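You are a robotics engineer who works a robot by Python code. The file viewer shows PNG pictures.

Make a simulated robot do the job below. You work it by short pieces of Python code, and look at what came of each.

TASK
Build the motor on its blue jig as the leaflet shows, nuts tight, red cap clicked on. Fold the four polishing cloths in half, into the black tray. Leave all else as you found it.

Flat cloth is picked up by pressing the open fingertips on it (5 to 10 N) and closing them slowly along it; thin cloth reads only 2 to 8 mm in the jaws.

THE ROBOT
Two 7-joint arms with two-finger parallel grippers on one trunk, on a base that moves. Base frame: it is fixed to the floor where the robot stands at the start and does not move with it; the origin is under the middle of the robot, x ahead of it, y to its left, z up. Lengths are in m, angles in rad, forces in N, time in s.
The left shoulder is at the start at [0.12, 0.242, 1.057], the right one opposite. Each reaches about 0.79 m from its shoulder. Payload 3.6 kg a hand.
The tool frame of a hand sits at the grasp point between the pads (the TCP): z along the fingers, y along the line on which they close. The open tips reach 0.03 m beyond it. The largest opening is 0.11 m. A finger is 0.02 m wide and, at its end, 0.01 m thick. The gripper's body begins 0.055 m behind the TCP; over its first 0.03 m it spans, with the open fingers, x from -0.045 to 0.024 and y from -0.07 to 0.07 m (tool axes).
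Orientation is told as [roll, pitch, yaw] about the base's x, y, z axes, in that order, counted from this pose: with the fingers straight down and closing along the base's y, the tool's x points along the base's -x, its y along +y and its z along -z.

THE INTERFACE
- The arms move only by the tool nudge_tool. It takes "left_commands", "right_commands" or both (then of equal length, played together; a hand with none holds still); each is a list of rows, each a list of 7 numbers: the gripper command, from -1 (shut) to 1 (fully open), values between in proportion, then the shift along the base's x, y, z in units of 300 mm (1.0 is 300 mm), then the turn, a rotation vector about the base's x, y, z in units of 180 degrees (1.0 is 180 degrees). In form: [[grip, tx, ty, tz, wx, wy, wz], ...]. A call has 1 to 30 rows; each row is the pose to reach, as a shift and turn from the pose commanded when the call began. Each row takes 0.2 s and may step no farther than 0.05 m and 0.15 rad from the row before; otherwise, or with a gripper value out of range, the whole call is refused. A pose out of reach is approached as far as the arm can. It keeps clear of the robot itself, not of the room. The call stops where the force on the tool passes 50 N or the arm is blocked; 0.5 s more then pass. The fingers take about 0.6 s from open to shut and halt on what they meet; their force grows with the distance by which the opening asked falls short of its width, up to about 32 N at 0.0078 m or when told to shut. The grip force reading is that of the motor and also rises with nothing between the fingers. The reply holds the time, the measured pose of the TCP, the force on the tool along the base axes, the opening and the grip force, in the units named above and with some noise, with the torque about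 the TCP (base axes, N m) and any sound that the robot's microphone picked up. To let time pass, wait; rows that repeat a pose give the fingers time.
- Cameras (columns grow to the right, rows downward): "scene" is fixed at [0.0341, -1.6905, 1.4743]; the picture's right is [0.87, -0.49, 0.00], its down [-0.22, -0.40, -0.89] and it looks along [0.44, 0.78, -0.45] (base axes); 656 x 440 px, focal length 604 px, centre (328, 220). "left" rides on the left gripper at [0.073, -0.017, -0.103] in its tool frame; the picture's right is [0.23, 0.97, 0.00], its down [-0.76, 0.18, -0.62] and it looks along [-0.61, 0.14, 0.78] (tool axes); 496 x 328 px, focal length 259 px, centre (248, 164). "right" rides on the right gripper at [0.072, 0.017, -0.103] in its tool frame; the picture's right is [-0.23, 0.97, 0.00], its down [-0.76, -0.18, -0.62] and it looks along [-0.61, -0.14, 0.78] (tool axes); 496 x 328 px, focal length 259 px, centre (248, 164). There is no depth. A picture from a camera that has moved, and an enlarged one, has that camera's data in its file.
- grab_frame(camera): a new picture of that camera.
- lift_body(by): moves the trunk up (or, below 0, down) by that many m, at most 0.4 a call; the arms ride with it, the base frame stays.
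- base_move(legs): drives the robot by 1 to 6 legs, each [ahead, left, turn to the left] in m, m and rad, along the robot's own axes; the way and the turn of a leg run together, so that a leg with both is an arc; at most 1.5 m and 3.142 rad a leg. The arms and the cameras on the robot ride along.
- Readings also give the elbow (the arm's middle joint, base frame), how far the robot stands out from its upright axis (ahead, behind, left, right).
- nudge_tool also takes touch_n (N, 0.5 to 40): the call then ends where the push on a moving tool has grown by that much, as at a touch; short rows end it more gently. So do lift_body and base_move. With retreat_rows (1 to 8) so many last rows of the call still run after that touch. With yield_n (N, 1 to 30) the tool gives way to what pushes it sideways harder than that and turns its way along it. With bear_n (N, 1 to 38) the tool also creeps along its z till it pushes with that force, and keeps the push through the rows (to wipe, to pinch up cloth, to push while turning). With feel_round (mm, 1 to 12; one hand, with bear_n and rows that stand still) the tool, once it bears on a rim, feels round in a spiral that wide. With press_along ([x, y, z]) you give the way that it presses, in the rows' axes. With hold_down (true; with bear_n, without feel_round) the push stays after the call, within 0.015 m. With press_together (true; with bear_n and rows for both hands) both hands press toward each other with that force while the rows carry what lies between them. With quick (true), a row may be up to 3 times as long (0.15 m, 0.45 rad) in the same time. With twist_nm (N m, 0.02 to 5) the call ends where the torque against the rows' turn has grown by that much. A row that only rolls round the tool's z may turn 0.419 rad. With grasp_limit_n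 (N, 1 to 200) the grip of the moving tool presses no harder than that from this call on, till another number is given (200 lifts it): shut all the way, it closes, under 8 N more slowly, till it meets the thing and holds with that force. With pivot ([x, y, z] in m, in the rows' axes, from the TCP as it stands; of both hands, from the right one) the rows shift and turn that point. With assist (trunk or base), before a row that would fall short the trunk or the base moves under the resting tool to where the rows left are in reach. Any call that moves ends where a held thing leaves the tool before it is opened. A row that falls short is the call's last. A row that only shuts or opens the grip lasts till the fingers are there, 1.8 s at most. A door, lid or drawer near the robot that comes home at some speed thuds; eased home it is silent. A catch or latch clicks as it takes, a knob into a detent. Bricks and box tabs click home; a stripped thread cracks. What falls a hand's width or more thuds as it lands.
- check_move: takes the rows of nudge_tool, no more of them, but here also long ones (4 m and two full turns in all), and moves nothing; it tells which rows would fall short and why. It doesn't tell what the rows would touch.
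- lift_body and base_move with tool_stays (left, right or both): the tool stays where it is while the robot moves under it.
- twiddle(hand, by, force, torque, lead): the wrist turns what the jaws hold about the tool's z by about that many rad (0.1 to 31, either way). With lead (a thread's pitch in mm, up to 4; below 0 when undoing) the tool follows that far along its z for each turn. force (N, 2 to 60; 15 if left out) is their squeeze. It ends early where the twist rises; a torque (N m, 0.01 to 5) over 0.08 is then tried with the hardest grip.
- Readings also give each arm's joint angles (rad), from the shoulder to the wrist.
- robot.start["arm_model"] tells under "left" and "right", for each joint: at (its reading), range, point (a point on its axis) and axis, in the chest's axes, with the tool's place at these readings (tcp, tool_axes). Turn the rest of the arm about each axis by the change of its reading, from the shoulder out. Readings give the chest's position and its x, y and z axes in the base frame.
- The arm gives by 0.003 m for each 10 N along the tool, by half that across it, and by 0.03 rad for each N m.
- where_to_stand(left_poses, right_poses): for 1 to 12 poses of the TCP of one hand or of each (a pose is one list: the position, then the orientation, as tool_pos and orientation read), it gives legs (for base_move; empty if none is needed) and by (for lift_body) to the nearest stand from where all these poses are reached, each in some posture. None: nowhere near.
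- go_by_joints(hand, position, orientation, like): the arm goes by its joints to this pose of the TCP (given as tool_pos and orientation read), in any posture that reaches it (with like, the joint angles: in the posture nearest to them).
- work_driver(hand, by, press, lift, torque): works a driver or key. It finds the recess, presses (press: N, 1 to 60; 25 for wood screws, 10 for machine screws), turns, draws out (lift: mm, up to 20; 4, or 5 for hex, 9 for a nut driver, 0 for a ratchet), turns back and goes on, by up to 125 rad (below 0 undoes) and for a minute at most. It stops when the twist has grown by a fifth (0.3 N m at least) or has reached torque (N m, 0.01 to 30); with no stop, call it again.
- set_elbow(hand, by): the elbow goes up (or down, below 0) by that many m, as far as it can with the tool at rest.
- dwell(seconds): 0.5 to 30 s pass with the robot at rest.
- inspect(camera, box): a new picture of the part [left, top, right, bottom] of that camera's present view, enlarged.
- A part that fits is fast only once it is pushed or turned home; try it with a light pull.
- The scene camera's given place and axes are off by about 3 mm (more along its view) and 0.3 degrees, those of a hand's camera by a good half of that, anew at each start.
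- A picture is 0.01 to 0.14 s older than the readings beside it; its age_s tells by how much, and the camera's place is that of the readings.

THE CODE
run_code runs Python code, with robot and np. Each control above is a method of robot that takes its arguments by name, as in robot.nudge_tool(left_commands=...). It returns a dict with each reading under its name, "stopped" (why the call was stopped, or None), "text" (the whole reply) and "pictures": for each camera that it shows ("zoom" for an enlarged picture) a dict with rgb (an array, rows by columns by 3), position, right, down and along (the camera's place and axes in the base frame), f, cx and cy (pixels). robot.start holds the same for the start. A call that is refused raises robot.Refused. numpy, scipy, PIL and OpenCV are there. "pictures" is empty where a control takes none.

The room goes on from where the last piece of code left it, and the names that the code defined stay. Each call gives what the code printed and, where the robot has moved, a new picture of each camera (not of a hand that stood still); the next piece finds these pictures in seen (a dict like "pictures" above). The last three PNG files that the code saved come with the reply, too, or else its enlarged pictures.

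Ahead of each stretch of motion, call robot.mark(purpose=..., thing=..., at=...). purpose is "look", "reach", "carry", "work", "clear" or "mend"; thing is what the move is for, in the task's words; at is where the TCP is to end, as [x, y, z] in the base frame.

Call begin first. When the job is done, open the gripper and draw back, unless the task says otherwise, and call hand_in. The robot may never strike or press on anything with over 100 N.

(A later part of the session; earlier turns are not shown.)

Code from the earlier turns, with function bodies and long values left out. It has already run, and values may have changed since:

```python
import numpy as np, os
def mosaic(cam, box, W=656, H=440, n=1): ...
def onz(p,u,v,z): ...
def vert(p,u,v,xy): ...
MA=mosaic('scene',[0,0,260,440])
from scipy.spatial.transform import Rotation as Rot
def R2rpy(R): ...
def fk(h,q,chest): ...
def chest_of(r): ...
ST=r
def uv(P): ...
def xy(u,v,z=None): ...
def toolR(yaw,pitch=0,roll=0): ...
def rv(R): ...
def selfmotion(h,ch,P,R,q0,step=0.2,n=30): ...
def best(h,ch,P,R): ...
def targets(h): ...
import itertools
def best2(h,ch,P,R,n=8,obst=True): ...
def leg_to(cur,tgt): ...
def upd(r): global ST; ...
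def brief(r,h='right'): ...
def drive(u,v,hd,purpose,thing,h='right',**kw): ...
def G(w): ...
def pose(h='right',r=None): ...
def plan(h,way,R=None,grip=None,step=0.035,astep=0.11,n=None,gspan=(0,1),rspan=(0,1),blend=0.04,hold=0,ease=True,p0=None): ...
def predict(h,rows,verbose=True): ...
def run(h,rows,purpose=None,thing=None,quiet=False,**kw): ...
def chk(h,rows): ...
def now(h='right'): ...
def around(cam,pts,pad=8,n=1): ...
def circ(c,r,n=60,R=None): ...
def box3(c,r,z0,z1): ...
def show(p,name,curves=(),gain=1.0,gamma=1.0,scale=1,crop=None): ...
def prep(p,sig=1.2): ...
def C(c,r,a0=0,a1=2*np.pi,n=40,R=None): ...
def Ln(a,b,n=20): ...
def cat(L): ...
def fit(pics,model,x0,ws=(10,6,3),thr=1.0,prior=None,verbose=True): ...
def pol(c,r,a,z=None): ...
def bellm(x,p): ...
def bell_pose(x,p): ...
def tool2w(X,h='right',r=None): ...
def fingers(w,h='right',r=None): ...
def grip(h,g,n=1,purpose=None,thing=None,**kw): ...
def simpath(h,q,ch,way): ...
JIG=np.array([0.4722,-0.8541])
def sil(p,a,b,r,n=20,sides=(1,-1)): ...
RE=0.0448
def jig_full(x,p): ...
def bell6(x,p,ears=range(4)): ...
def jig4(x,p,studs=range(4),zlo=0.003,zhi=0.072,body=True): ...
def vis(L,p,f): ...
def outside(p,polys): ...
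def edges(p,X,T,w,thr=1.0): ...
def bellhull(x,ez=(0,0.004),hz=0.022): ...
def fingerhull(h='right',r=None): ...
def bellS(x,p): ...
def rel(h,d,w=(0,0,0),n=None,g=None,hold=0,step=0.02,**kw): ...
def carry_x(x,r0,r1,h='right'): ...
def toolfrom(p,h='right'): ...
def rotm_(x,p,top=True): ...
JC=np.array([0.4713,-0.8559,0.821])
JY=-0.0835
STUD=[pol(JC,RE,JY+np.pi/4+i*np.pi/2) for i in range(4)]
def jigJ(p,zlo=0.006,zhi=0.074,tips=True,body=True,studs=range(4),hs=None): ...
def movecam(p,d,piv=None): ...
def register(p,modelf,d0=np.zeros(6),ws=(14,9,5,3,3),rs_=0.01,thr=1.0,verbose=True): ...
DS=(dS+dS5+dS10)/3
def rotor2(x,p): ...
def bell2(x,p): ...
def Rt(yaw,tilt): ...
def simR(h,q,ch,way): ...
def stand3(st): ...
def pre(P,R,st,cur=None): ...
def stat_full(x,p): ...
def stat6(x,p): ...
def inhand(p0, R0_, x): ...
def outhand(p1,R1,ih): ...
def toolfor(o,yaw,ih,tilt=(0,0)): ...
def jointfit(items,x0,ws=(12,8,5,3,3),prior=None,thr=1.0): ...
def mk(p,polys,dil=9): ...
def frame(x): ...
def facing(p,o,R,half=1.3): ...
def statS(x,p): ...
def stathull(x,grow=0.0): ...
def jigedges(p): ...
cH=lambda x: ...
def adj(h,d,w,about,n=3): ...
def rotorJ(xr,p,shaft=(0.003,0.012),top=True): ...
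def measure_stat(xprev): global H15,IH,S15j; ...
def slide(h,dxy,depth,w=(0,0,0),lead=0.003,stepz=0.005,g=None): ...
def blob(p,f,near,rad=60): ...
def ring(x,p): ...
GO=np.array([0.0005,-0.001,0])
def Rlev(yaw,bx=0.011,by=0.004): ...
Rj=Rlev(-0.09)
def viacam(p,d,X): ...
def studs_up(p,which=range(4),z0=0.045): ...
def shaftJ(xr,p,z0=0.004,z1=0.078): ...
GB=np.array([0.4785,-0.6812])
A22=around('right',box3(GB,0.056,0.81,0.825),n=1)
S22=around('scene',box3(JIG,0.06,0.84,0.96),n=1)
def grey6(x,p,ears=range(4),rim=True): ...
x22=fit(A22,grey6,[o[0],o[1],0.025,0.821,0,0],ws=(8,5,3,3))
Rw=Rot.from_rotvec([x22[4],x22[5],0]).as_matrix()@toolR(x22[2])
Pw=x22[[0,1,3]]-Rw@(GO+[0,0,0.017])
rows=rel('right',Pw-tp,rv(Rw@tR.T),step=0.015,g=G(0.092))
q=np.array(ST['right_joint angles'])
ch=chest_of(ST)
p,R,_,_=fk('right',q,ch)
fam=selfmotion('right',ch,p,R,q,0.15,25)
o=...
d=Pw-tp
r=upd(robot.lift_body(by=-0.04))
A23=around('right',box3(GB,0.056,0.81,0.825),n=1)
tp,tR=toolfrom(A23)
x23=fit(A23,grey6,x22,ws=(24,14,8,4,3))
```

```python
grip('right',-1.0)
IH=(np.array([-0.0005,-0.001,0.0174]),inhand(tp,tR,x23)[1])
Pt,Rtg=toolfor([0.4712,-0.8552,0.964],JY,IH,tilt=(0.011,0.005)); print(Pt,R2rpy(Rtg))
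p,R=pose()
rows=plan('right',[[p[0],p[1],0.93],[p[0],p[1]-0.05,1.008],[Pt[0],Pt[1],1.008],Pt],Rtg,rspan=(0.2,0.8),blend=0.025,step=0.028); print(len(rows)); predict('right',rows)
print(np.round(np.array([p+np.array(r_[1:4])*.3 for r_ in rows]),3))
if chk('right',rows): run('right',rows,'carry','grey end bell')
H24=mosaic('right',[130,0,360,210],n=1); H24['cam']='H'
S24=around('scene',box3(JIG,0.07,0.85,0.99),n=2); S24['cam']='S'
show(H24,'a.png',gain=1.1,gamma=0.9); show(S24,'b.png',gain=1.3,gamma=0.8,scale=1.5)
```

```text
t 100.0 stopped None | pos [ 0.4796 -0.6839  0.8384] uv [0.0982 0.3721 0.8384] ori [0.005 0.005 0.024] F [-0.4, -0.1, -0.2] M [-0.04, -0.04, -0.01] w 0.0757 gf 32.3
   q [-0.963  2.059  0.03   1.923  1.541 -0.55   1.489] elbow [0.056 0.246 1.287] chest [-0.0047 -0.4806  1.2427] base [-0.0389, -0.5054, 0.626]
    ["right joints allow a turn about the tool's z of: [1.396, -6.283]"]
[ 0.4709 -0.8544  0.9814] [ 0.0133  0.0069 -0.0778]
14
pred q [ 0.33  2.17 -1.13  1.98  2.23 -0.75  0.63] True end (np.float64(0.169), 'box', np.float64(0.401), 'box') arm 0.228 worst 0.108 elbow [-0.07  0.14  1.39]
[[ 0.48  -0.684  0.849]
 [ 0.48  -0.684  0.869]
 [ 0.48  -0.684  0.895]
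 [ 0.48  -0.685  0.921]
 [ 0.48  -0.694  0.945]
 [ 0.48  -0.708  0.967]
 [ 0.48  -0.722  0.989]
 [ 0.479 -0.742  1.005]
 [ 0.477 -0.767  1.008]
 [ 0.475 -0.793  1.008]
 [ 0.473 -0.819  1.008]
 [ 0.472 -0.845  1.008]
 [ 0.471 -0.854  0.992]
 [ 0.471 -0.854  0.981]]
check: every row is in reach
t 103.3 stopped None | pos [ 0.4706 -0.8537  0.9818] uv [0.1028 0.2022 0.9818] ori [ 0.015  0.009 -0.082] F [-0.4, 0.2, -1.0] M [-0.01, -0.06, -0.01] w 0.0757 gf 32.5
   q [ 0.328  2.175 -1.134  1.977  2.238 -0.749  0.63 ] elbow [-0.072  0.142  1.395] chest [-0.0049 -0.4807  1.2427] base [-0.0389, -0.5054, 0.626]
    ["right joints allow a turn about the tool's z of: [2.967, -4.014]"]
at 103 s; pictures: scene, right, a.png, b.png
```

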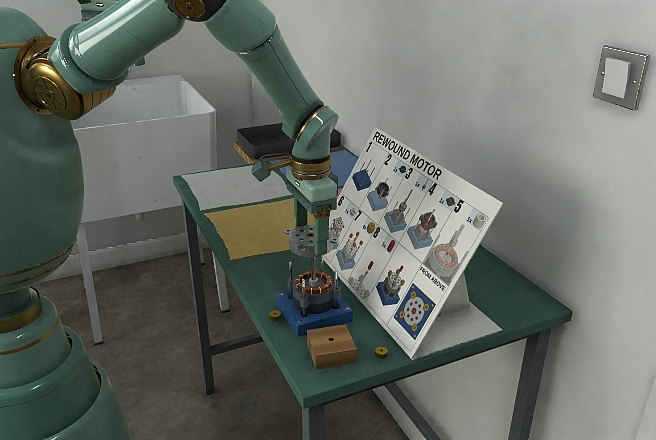

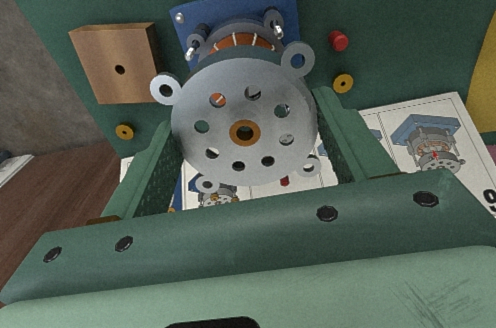

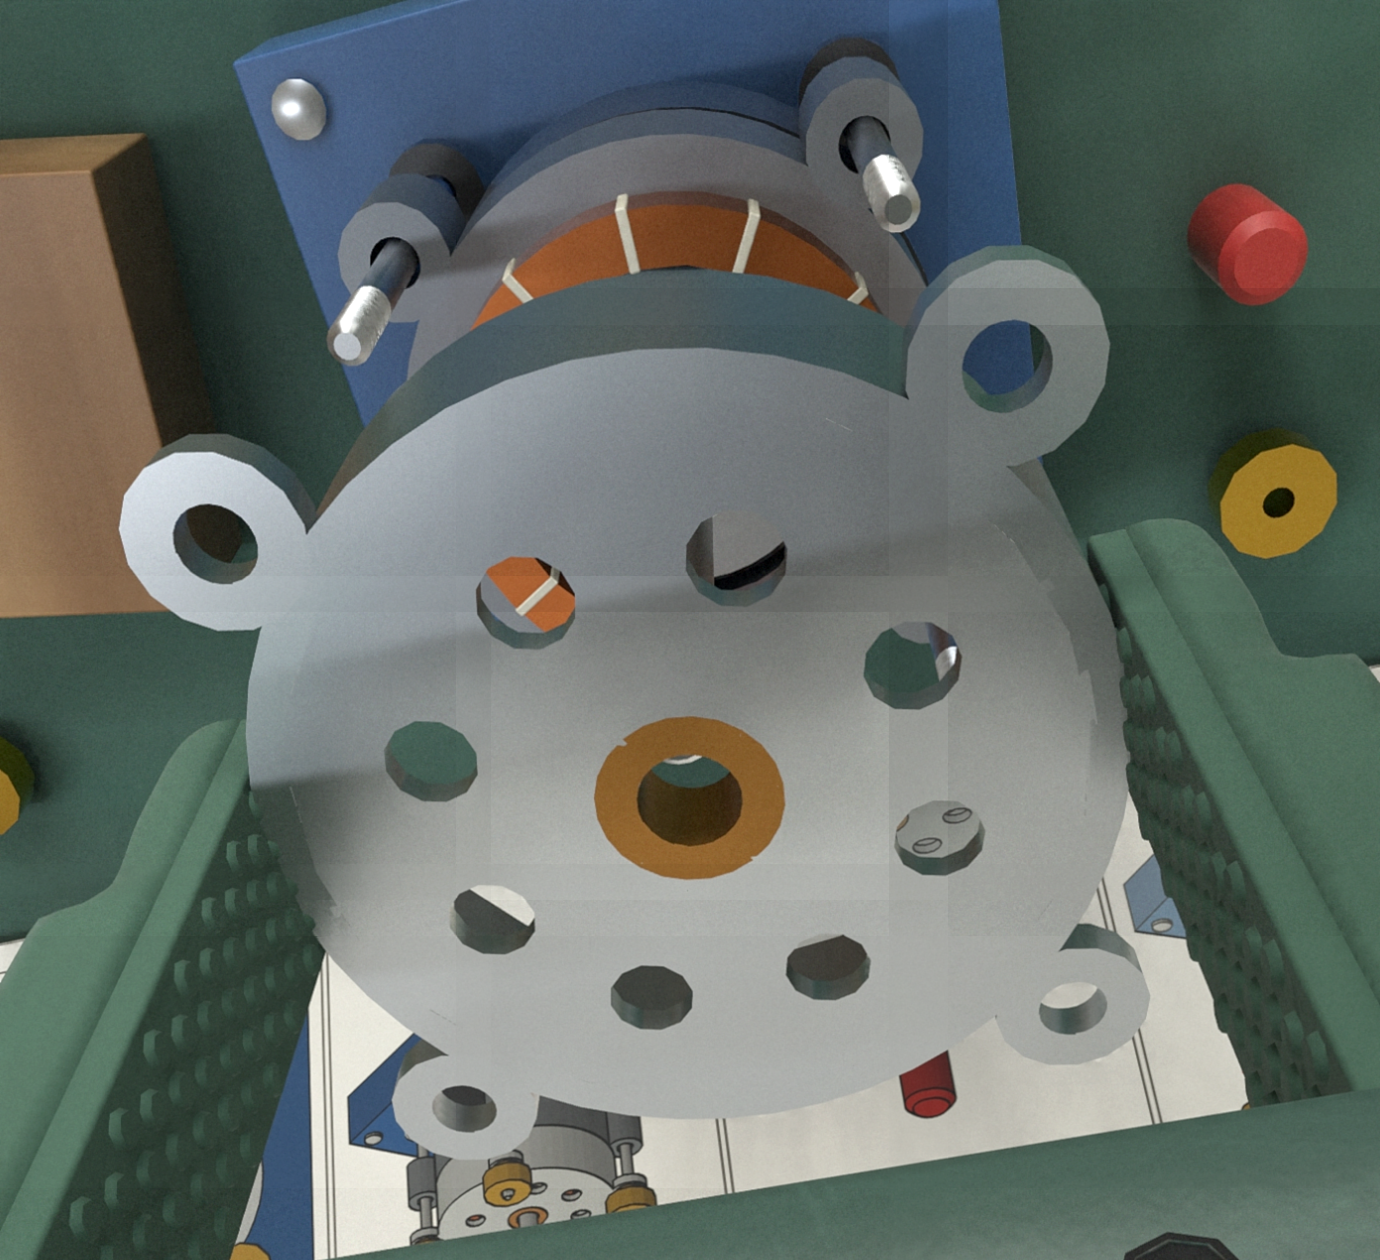

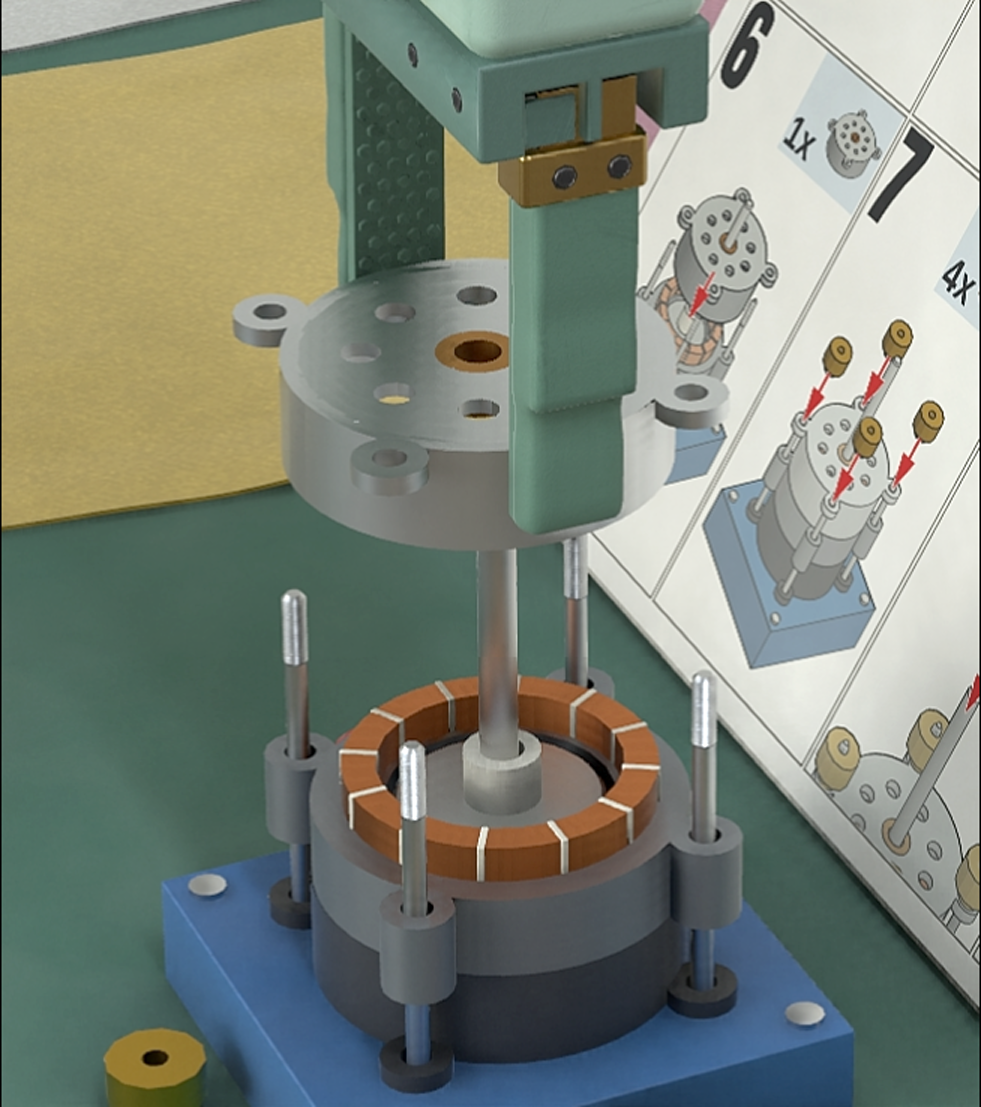

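```python
def greyhull(x):
    R,o,T=frame(x); return [box3(o,0.0394,o[2]-0.022,o[2])]+[box3(T(pol([0,0,0],RE,np.pi/4+i*np.pi/2)),0.0077,o[2]-.004,o[2]) for i in range(4)]
def greyS(x,p):
    R,o,T=frame(x); L=[C(o,.0085,n=24,R=R),C(o,.0046,n=24,R=R),C(T([0,0,-.022]),.0392,*facing(p,o,R,1.2),n=30,R=R)]
    for i in (1,2,3):
        a=np.pi/4+i*np.pi/2; e=T(pol([0,0,0],RE,a)); L+=[C(e,.0075,a-1.5,a+1.5,14,R=R),C(e,.00325,n=16,R=R)]
    for i in range(8): L.append(C(T(pol([0,0,0],.0232,np.pi/8+i*np.pi/4)),.0041,n=10,R=R))
    return L+sil(p,T([0,0,-.02]),T([0,0,-.006]),.0392,12)
def measure_grey(H,Sx,d0,xr0,first=False):
    global IH
    tp,tR=toolfrom(H); H['mask']=None
    xg=fit(H,grey6,outhand(tp,tR,IH),ws=(14,8,4,3)); IH=inhand(tp,tR,xg)
    fh=fingerhull(); Sj=movecam(Sx,DS); Sj['cam']='S'
    body=[box3(JC,0.0395,JC[2],JC[2]+0.048)]+[box3(e,0.0078,JC[2],JC[2]+0.04) for e in STUD]
    mE=mk(H,[b+[-.0005,0.0005,.002] for b in body]+fh[:2]+greyhull(xg)); mG=mk(H,fh[:2]+greyhull(xg)); mS=mk(Sx,[fh[0]+[0,0,-.002]])
    o=viacam(H,d0,xg[[0,1,3]])
    x0=np.r_[o[0],o[1],xg[2]+d0[5],o[2],xg[4]+d0[3],xg[5]+d0[4],xr0,d0]
    xst=[0.4715,-0.8564,-0.0828,0.8613,0,0]
    items=[(H,cH,lambda x,p:grey6(x[:6],p),None),(H,cH,lambda x,p:jigedges(p),mE),(H,cH,lambda x,p:studs_up(p,(1,2)),mG),(Sj,None,lambda x,p:greyS(x[:6],p),mS)]
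    xj,cams=jointfit(items,x0,ws=(12,8,5,3,3),prior=lambda x:np.r_[x[13:16]/0.01,(x[6:10]-xr0)*1e3])
    print(xj[:6],xj[10:]); print('need (jig)',JC[:2]-xj[:2],JY-xj[2],'top z',xj[3])
    return xj,cams,items
xj,cams,items=measure_grey(H24,S24,np.array([0.0002,-0.0008,-0.0016,-0.0112,-0.0059,0.002]),np.array([0.471,-0.8557,0,0]))
# shaft: scene picture taken before, with the tip in view
S22['cam']='S'; S22j=movecam(S22,DS)
xsS=fit(S22j,lambda x,p:shaftJ([x[0],-0.8557-(x[0]-0.471)*0.5,-x[1]*0.466,x[1]*0.885],p,0.016,0.08),[0.4713,0.005],ws=(5,3,3))
topS=vert(S22j,494.5/1.5,280/1.5,JC[:2]); print('tip by scene',topS)
show(cams[0],'a.png',[cat(grey6(xj[:6],cams[0]))[0],(cat(jigedges(0)+studs_up(cams[0],(1,2)))[0],1),(circ(topS*[1,1,0]+[0,0,0.9463],.003,40),2),(circ(topS*[1,1,0]+[0,0,0.9453],.004,40),2)],gain=1.1,gamma=0.9)
show(cams[0],'c.png',[(circ(topS*[1,1,0]+[0,0,0.9463],.003,40),2),(circ(topS*[1,1,0]+[0,0,0.9453],.004,40),2)],gain=1.3,gamma=0.8,scale=3,crop=(1750,2050,2400,2650))
show(cams[3],'b.png',[cat(greyS(xj[:6],cams[3]))[0]],gain=1.3,gamma=0.8,scale=2,crop=(250,250,1100,900))
```

```text
fit [ 0.4691 -0.854  -0.0875  0.9652  0.0226  0.0053] n 409 inl 317 med 0.51
parts [(409, 321, 0.55), (131, 125, 0.4), (107, 66, 0.78), (207, 199, 0.24)]
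[ 0.4689 -0.8538 -0.0873  0.964   0.0108  0.0012] [ 0.0003 -0.0008 -0.0013 -0.0114 -0.005   0.0004]
need (jig) [ 0.0024 -0.0021] 0.0038206000672797447 top z 0.9639519712987069
fit [ 0.4714 -0.001 ] n 82 inl 77 med 0.32
tip by scene [ 0.4712 -0.8559  0.946 ]
at 103 s; pictures: a.png, c.png, b.png
```

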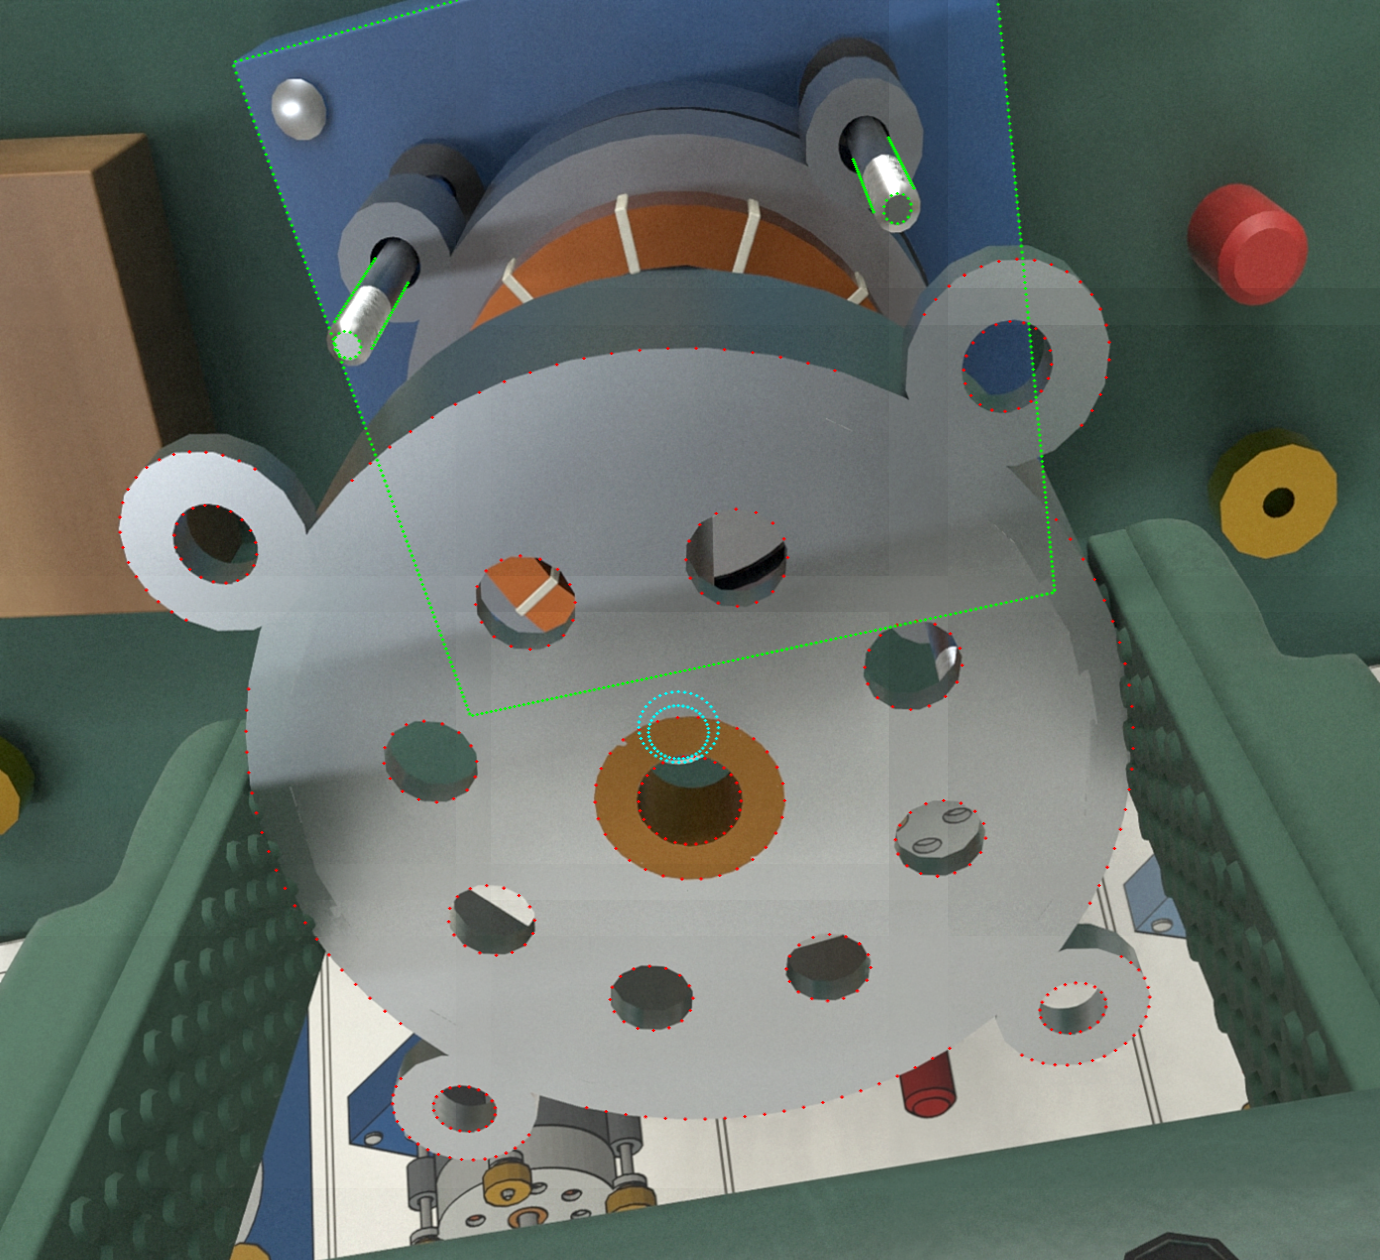

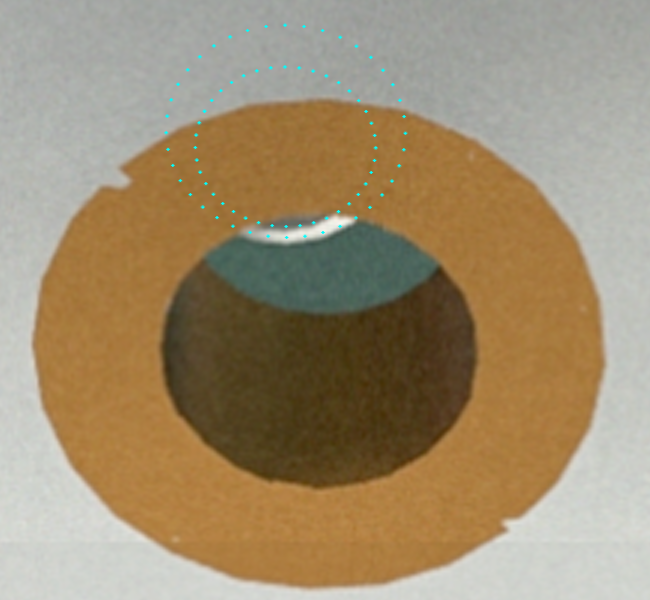

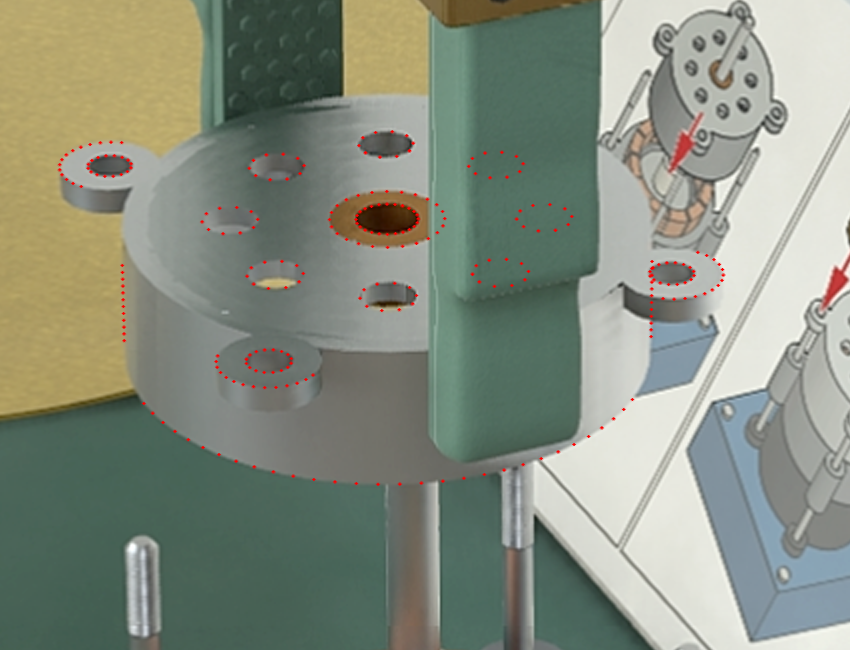

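```python
# tool pivot is 17 mm above the bell top: compensate the roll
r=run('right',slide('right',[0.0025,-0.002+0.010*0.025],0.058,[-0.010,-0.001,0.004],lead=0.006),'carry','grey end bell',touch_n=6)
H25=mosaic('right',[130,0,360,210],n=1); H25['cam']='H'
S25=around('scene',box3(JIG,0.07,0.85,0.96),n=2); S25['cam']='S'
xj,cams,items=measure_grey(H25,S25,xj[10:],np.array([0.471,-0.8557,0,0]))
show(cams[0],'a.png',[(cat(jigedges(0)+studs_up(cams[0],(1,2)))[0],1)],gain=1.1,gamma=0.9)
show(cams[3],'b.png',[],gain=1.3,gamma=0.8,scale=1.5)
```

```text
t 106.3 stopped None | pos [ 0.4735 -0.8551  0.9232] uv [0.1058 0.201  0.9232] ori [ 0.006  0.005 -0.075] F [-0.2, 0.0, -1.1] M [0.0, -0.04, 0.0] w 0.0757 gf 32.3
   q [ 0.23   2.025 -1.129  1.908  2.065 -0.639  0.702] elbow [-0.043  0.14   1.355] chest [-0.0044 -0.4809  1.2427] base [-0.0389, -0.5054, 0.626]
    ["right joints allow a turn about the tool's z of: [2.967, -3.84]"]
fit [ 0.4721 -0.8561 -0.0799  0.9066  0.0113  0.004 ] n 399 inl 312 med 0.56
parts [(400, 313, 0.57), (150, 146, 0.17), (43, 26, 0.54), (204, 178, 0.25)]
[ 0.4718 -0.856  -0.0795  0.905  -0.0011 -0.0007] [-0.     -0.0003 -0.0016 -0.0122 -0.0058  0.0006]
need (jig) [-0.0005  0.0001] -0.003970370832520886 top z 0.9050395330658283
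at 106 s; pictures: scene, right, a.png, b.png
```

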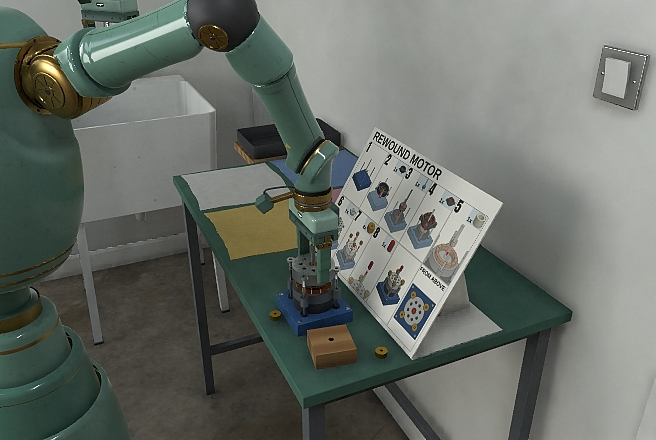

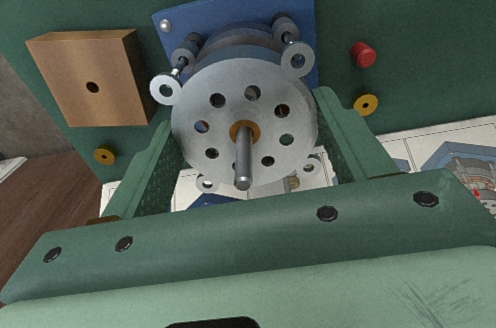

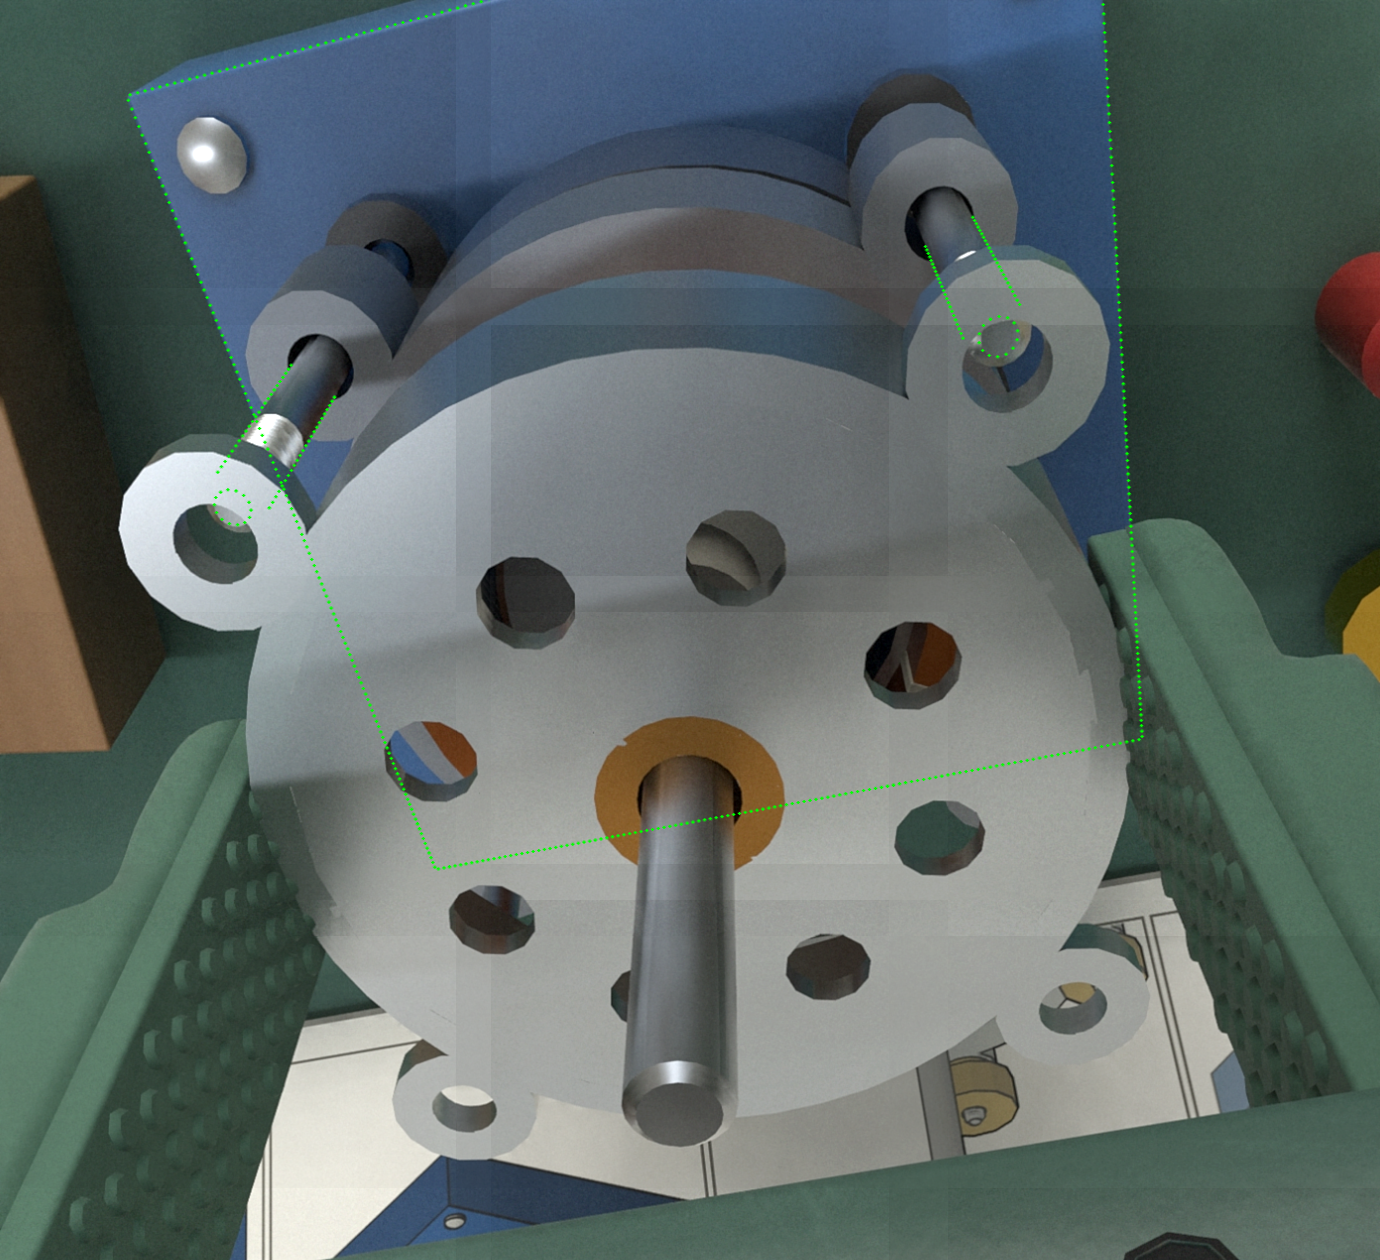

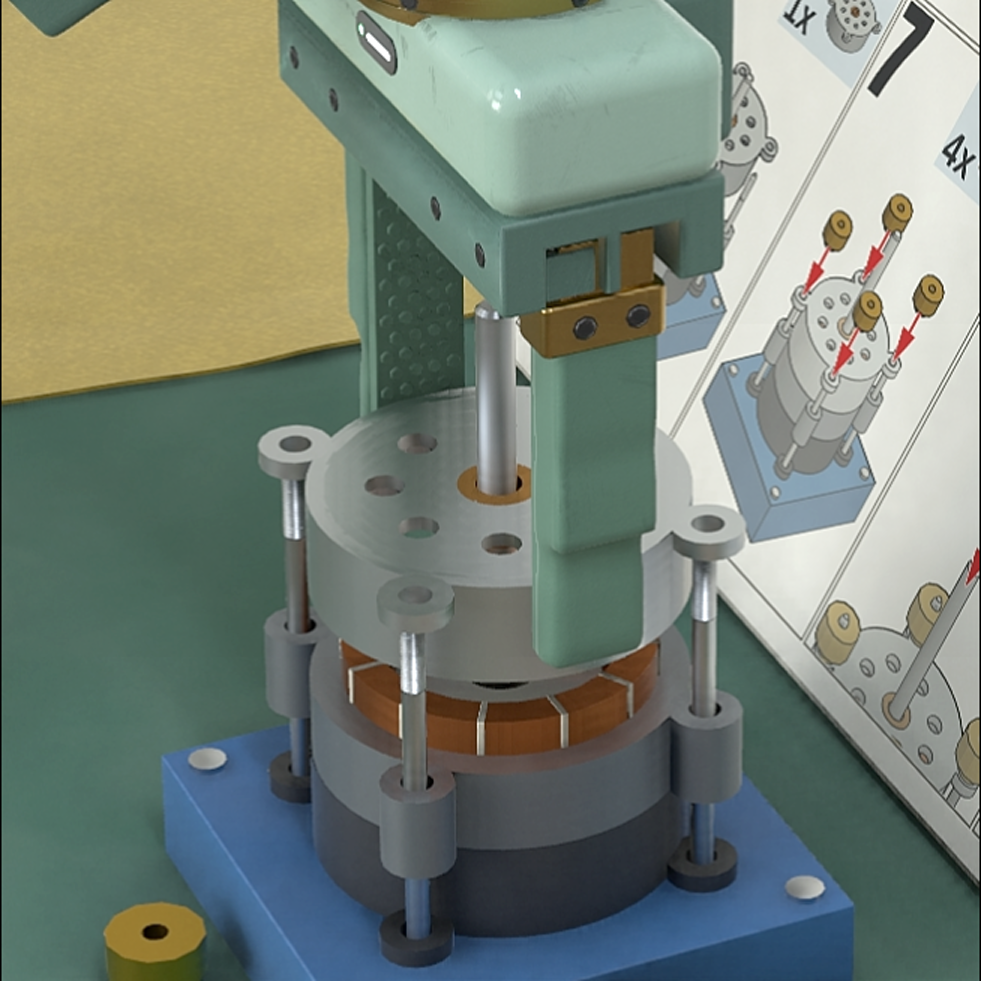

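```python
r=run('right',slide('right',[-0.0005,0.0001],0.0265,[0,0,-0.003],lead=0.0015,stepz=0.004),'carry','grey end bell',touch_n=9)
S26=around('scene',box3(JIG,0.07,0.83,0.95),n=1); show(S26,'b.png',gain=1.3,gamma=0.8,scale=1.5)
```

```text
t 108.9 stopped stopped in row 9 (right hand): the force on the tool changed by as much as was asked; the commanded pose now lies on the row's line, as far along as the tool got | pos [ 0.4734 -0.8556  0.9017] uv [0.1057 0.2005 0.9017] ori [ 0.006  0.005 -0.075] F [0.0, -0.5, 2.5] M [0.04, 0.08, -0.01] w 0.0757 gf 31.5
   q [ 0.199  1.965 -1.124  1.873  2.005 -0.611  0.73 ] elbow [-0.035  0.139  1.337] chest [-0.0053 -0.4807  1.2427] base [-0.0389, -0.5054, 0.626]
    ["right joints allow a turn about the tool's z of: [2.967, -3.84]", "stopped in row 9 (right hand): the force on the tool changed by as much as was asked; the commanded pose now lies on the row's line, as far along as the tool got"]
at 109 s; pictures: scene, right, b.png
```

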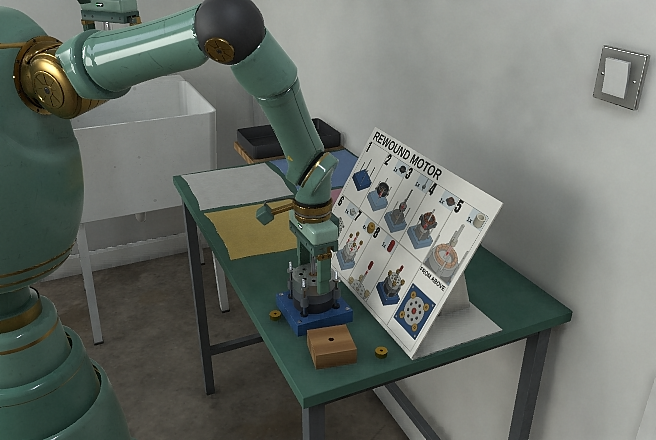

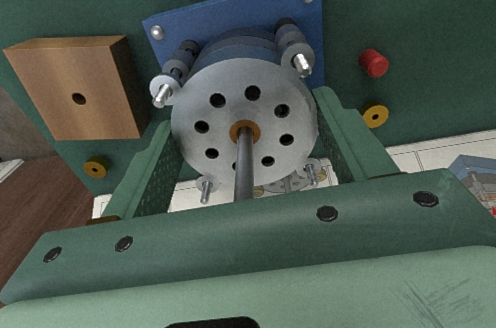

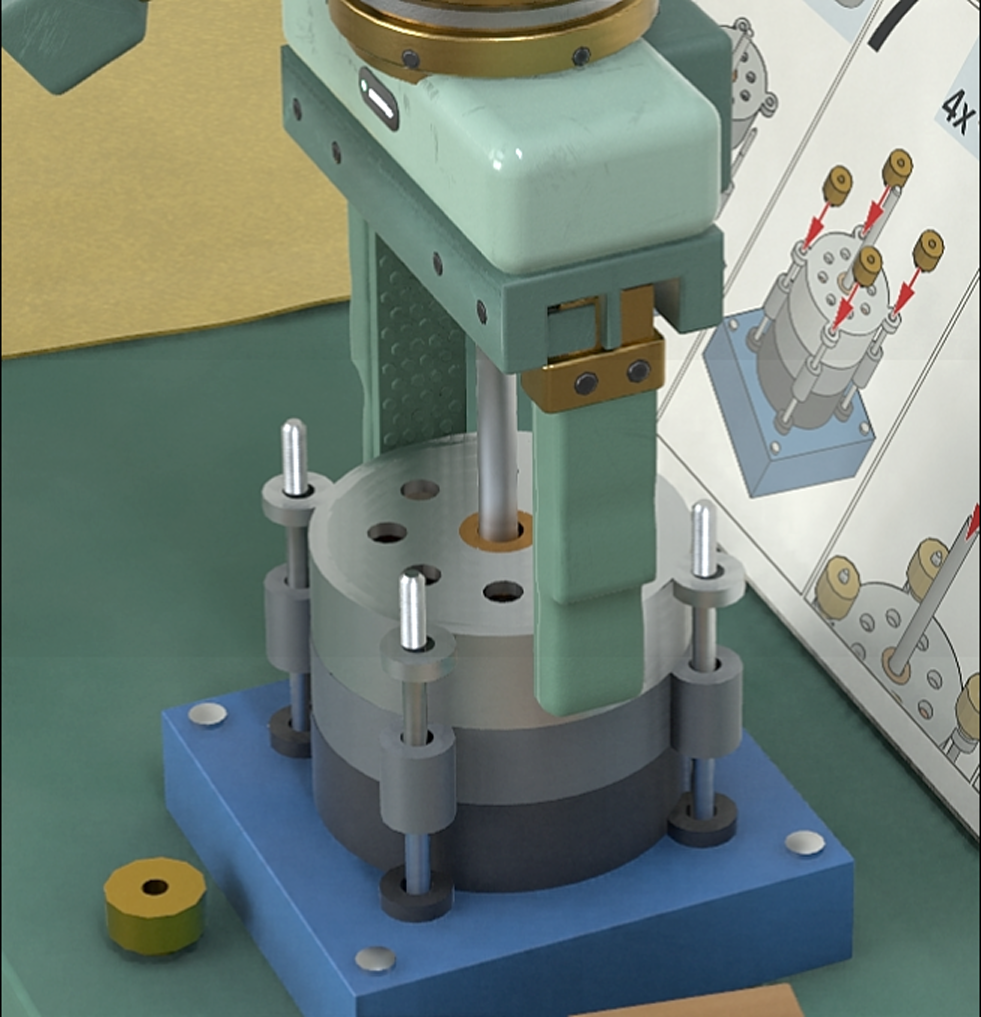

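```python
def boxedges(lo,hi,T=lambda X:X):
    L=[]; c=[np.array(v,float) for v in itertools.product(*zip(lo,hi))]
    for i in range(8):
        for j in range(i+1,8):
            if (c[i]!=c[j]).sum()==1: L.append(Ln(*T([c[i],c[j]]),n=25))
    return L
p0={'right_tool_pos':robot.start['right_tool_pos'],'right_orientation':robot.start['right_orientation']}
T=lambda X:tool2w(X,r=p0)
show(MA,'a.png',[cat(boxedges((-.024,-.063,-.075),(.024,.063,-.055),T))[0],(cat(boxedges((-.045,-.02,-.115),(-.024,.02,-.072),T))[0],1)],gain=1.3,gamma=0.8,scale=2,crop=(1100,800,2300,2050))
S27=around('scene',tool2w([[0,0,-0.15],[0.1,0,0.03],[-0.07,0,-0.02]]),n=1)
show(S27,'b.png',[cat(boxedges((-.024,-.063,-.075),(.024,.063,-.055),tool2w))[0],(cat(boxedges((-.045,-.02,-.115),(-.024,.02,-.072),tool2w))[0],1)],gain=1.3,gamma=0.8,scale=1.5)
```

```text
at 109 s; pictures: a.png, b.png
```

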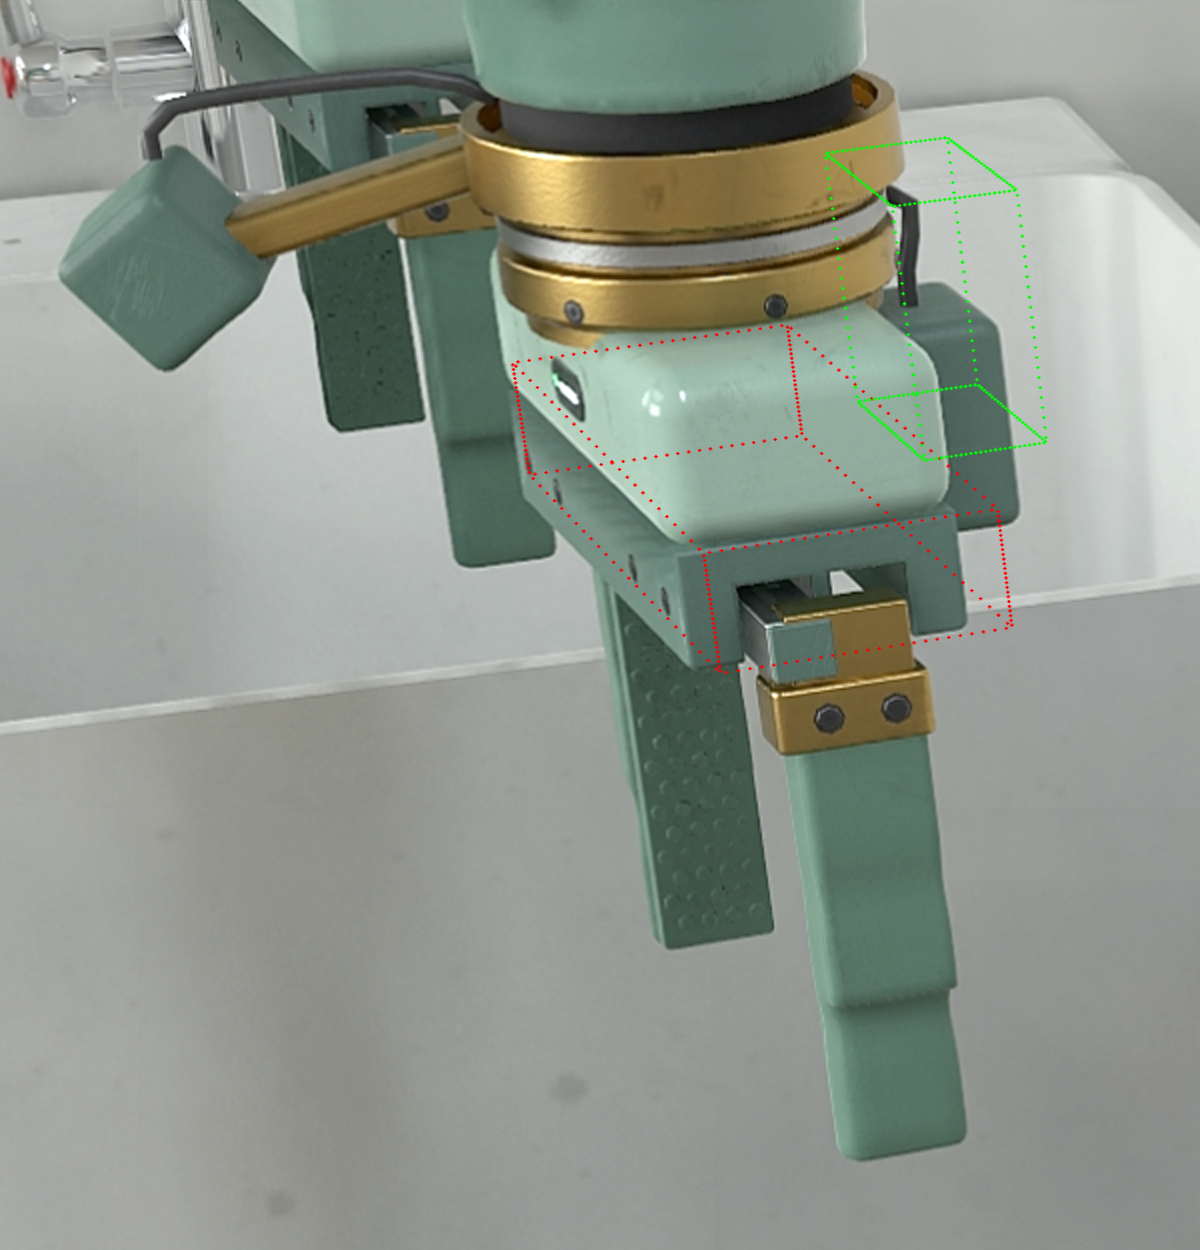

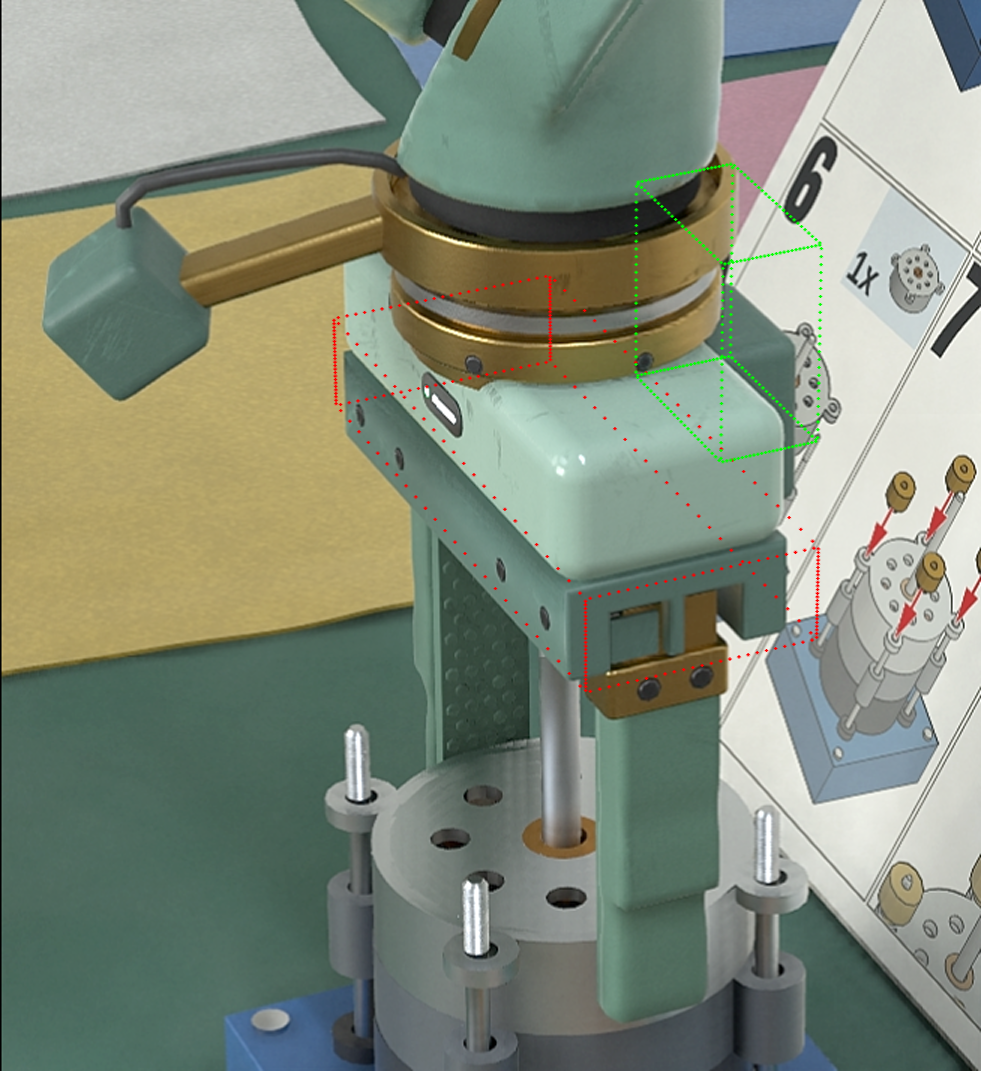

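```python
grip('right',G(0.092),1,'clear','grey end bell',quiet=True)
p,R=pose(); N1=np.array([0.4015,-0.8365]); Rn=Rlev(-0.25,0.009,0.005)
rows=plan('right',[p+[0,0,0.052],[N1[0],N1[1],0.945],[N1[0],N1[1],0.862]],Rn,grip=G(0.03),gspan=(0.5,0.9),rspan=(0.25,0.8),blend=0.025,step=0.024); print(len(rows)); predict('right',rows)
print(np.round(np.array([np.r_[p+np.array(r_[1:4])*.3,(r_[0]+1)*.055] for r_ in rows]),3))
if chk('right',rows): run('right',rows,'reach','nut')
A28=mosaic('right',[170,40,330,190],n=1); show(A28,'a.png',gain=1.2,gamma=0.8)
S28=around('scene',np.vstack([box3(JIG,0.07,0.83,0.97),box3(N1,0.04,0.797,0.97)]),n=1); show(S28,'b.png',gain=1.3,gamma=0.8,scale=1.5)
```

```text
10
pred q [ 0.01  1.95 -1.15  2.06  1.37 -0.35  1.42] True end (np.float64(0.172), 'box', np.float64(0.472), 'box') arm 0.230 worst 0.133 elbow [-0.02  0.15  1.33]
[[ 0.473 -0.855  0.91   0.092]
 [ 0.473 -0.855  0.928  0.092]
 [ 0.464 -0.853  0.948  0.092]
 [ 0.443 -0.847  0.95   0.092]
 [ 0.421 -0.842  0.947  0.092]
 [ 0.404 -0.837  0.934  0.074]
 [ 0.402 -0.836  0.912  0.055]
 [ 0.402 -0.836  0.889  0.037]
 [ 0.402 -0.836  0.871  0.03 ]
 [ 0.402 -0.836  0.862  0.03 ]]
check: every row is in reach
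t 111.8 stopped None | pos [ 0.4017 -0.8368  0.8623] uv [0.0327 0.2135 0.8623] ori [ 0.004  0.012 -0.251] F [-0.2, -0.1, -0.2] M [0.02, -0.02, -0.01] w 0.0297 gf 0.1
   q [ 0.012  1.948 -1.154  2.065  1.384 -0.361  1.415] elbow [-0.021  0.148  1.33 ] chest [-0.005  -0.4808  1.2427] base [-0.0389, -0.5054, 0.626]
    ["right joints allow a turn about the tool's z of: [1.571, -6.283]"]
at 112 s; pictures: scene, right, a.png, b.png
```

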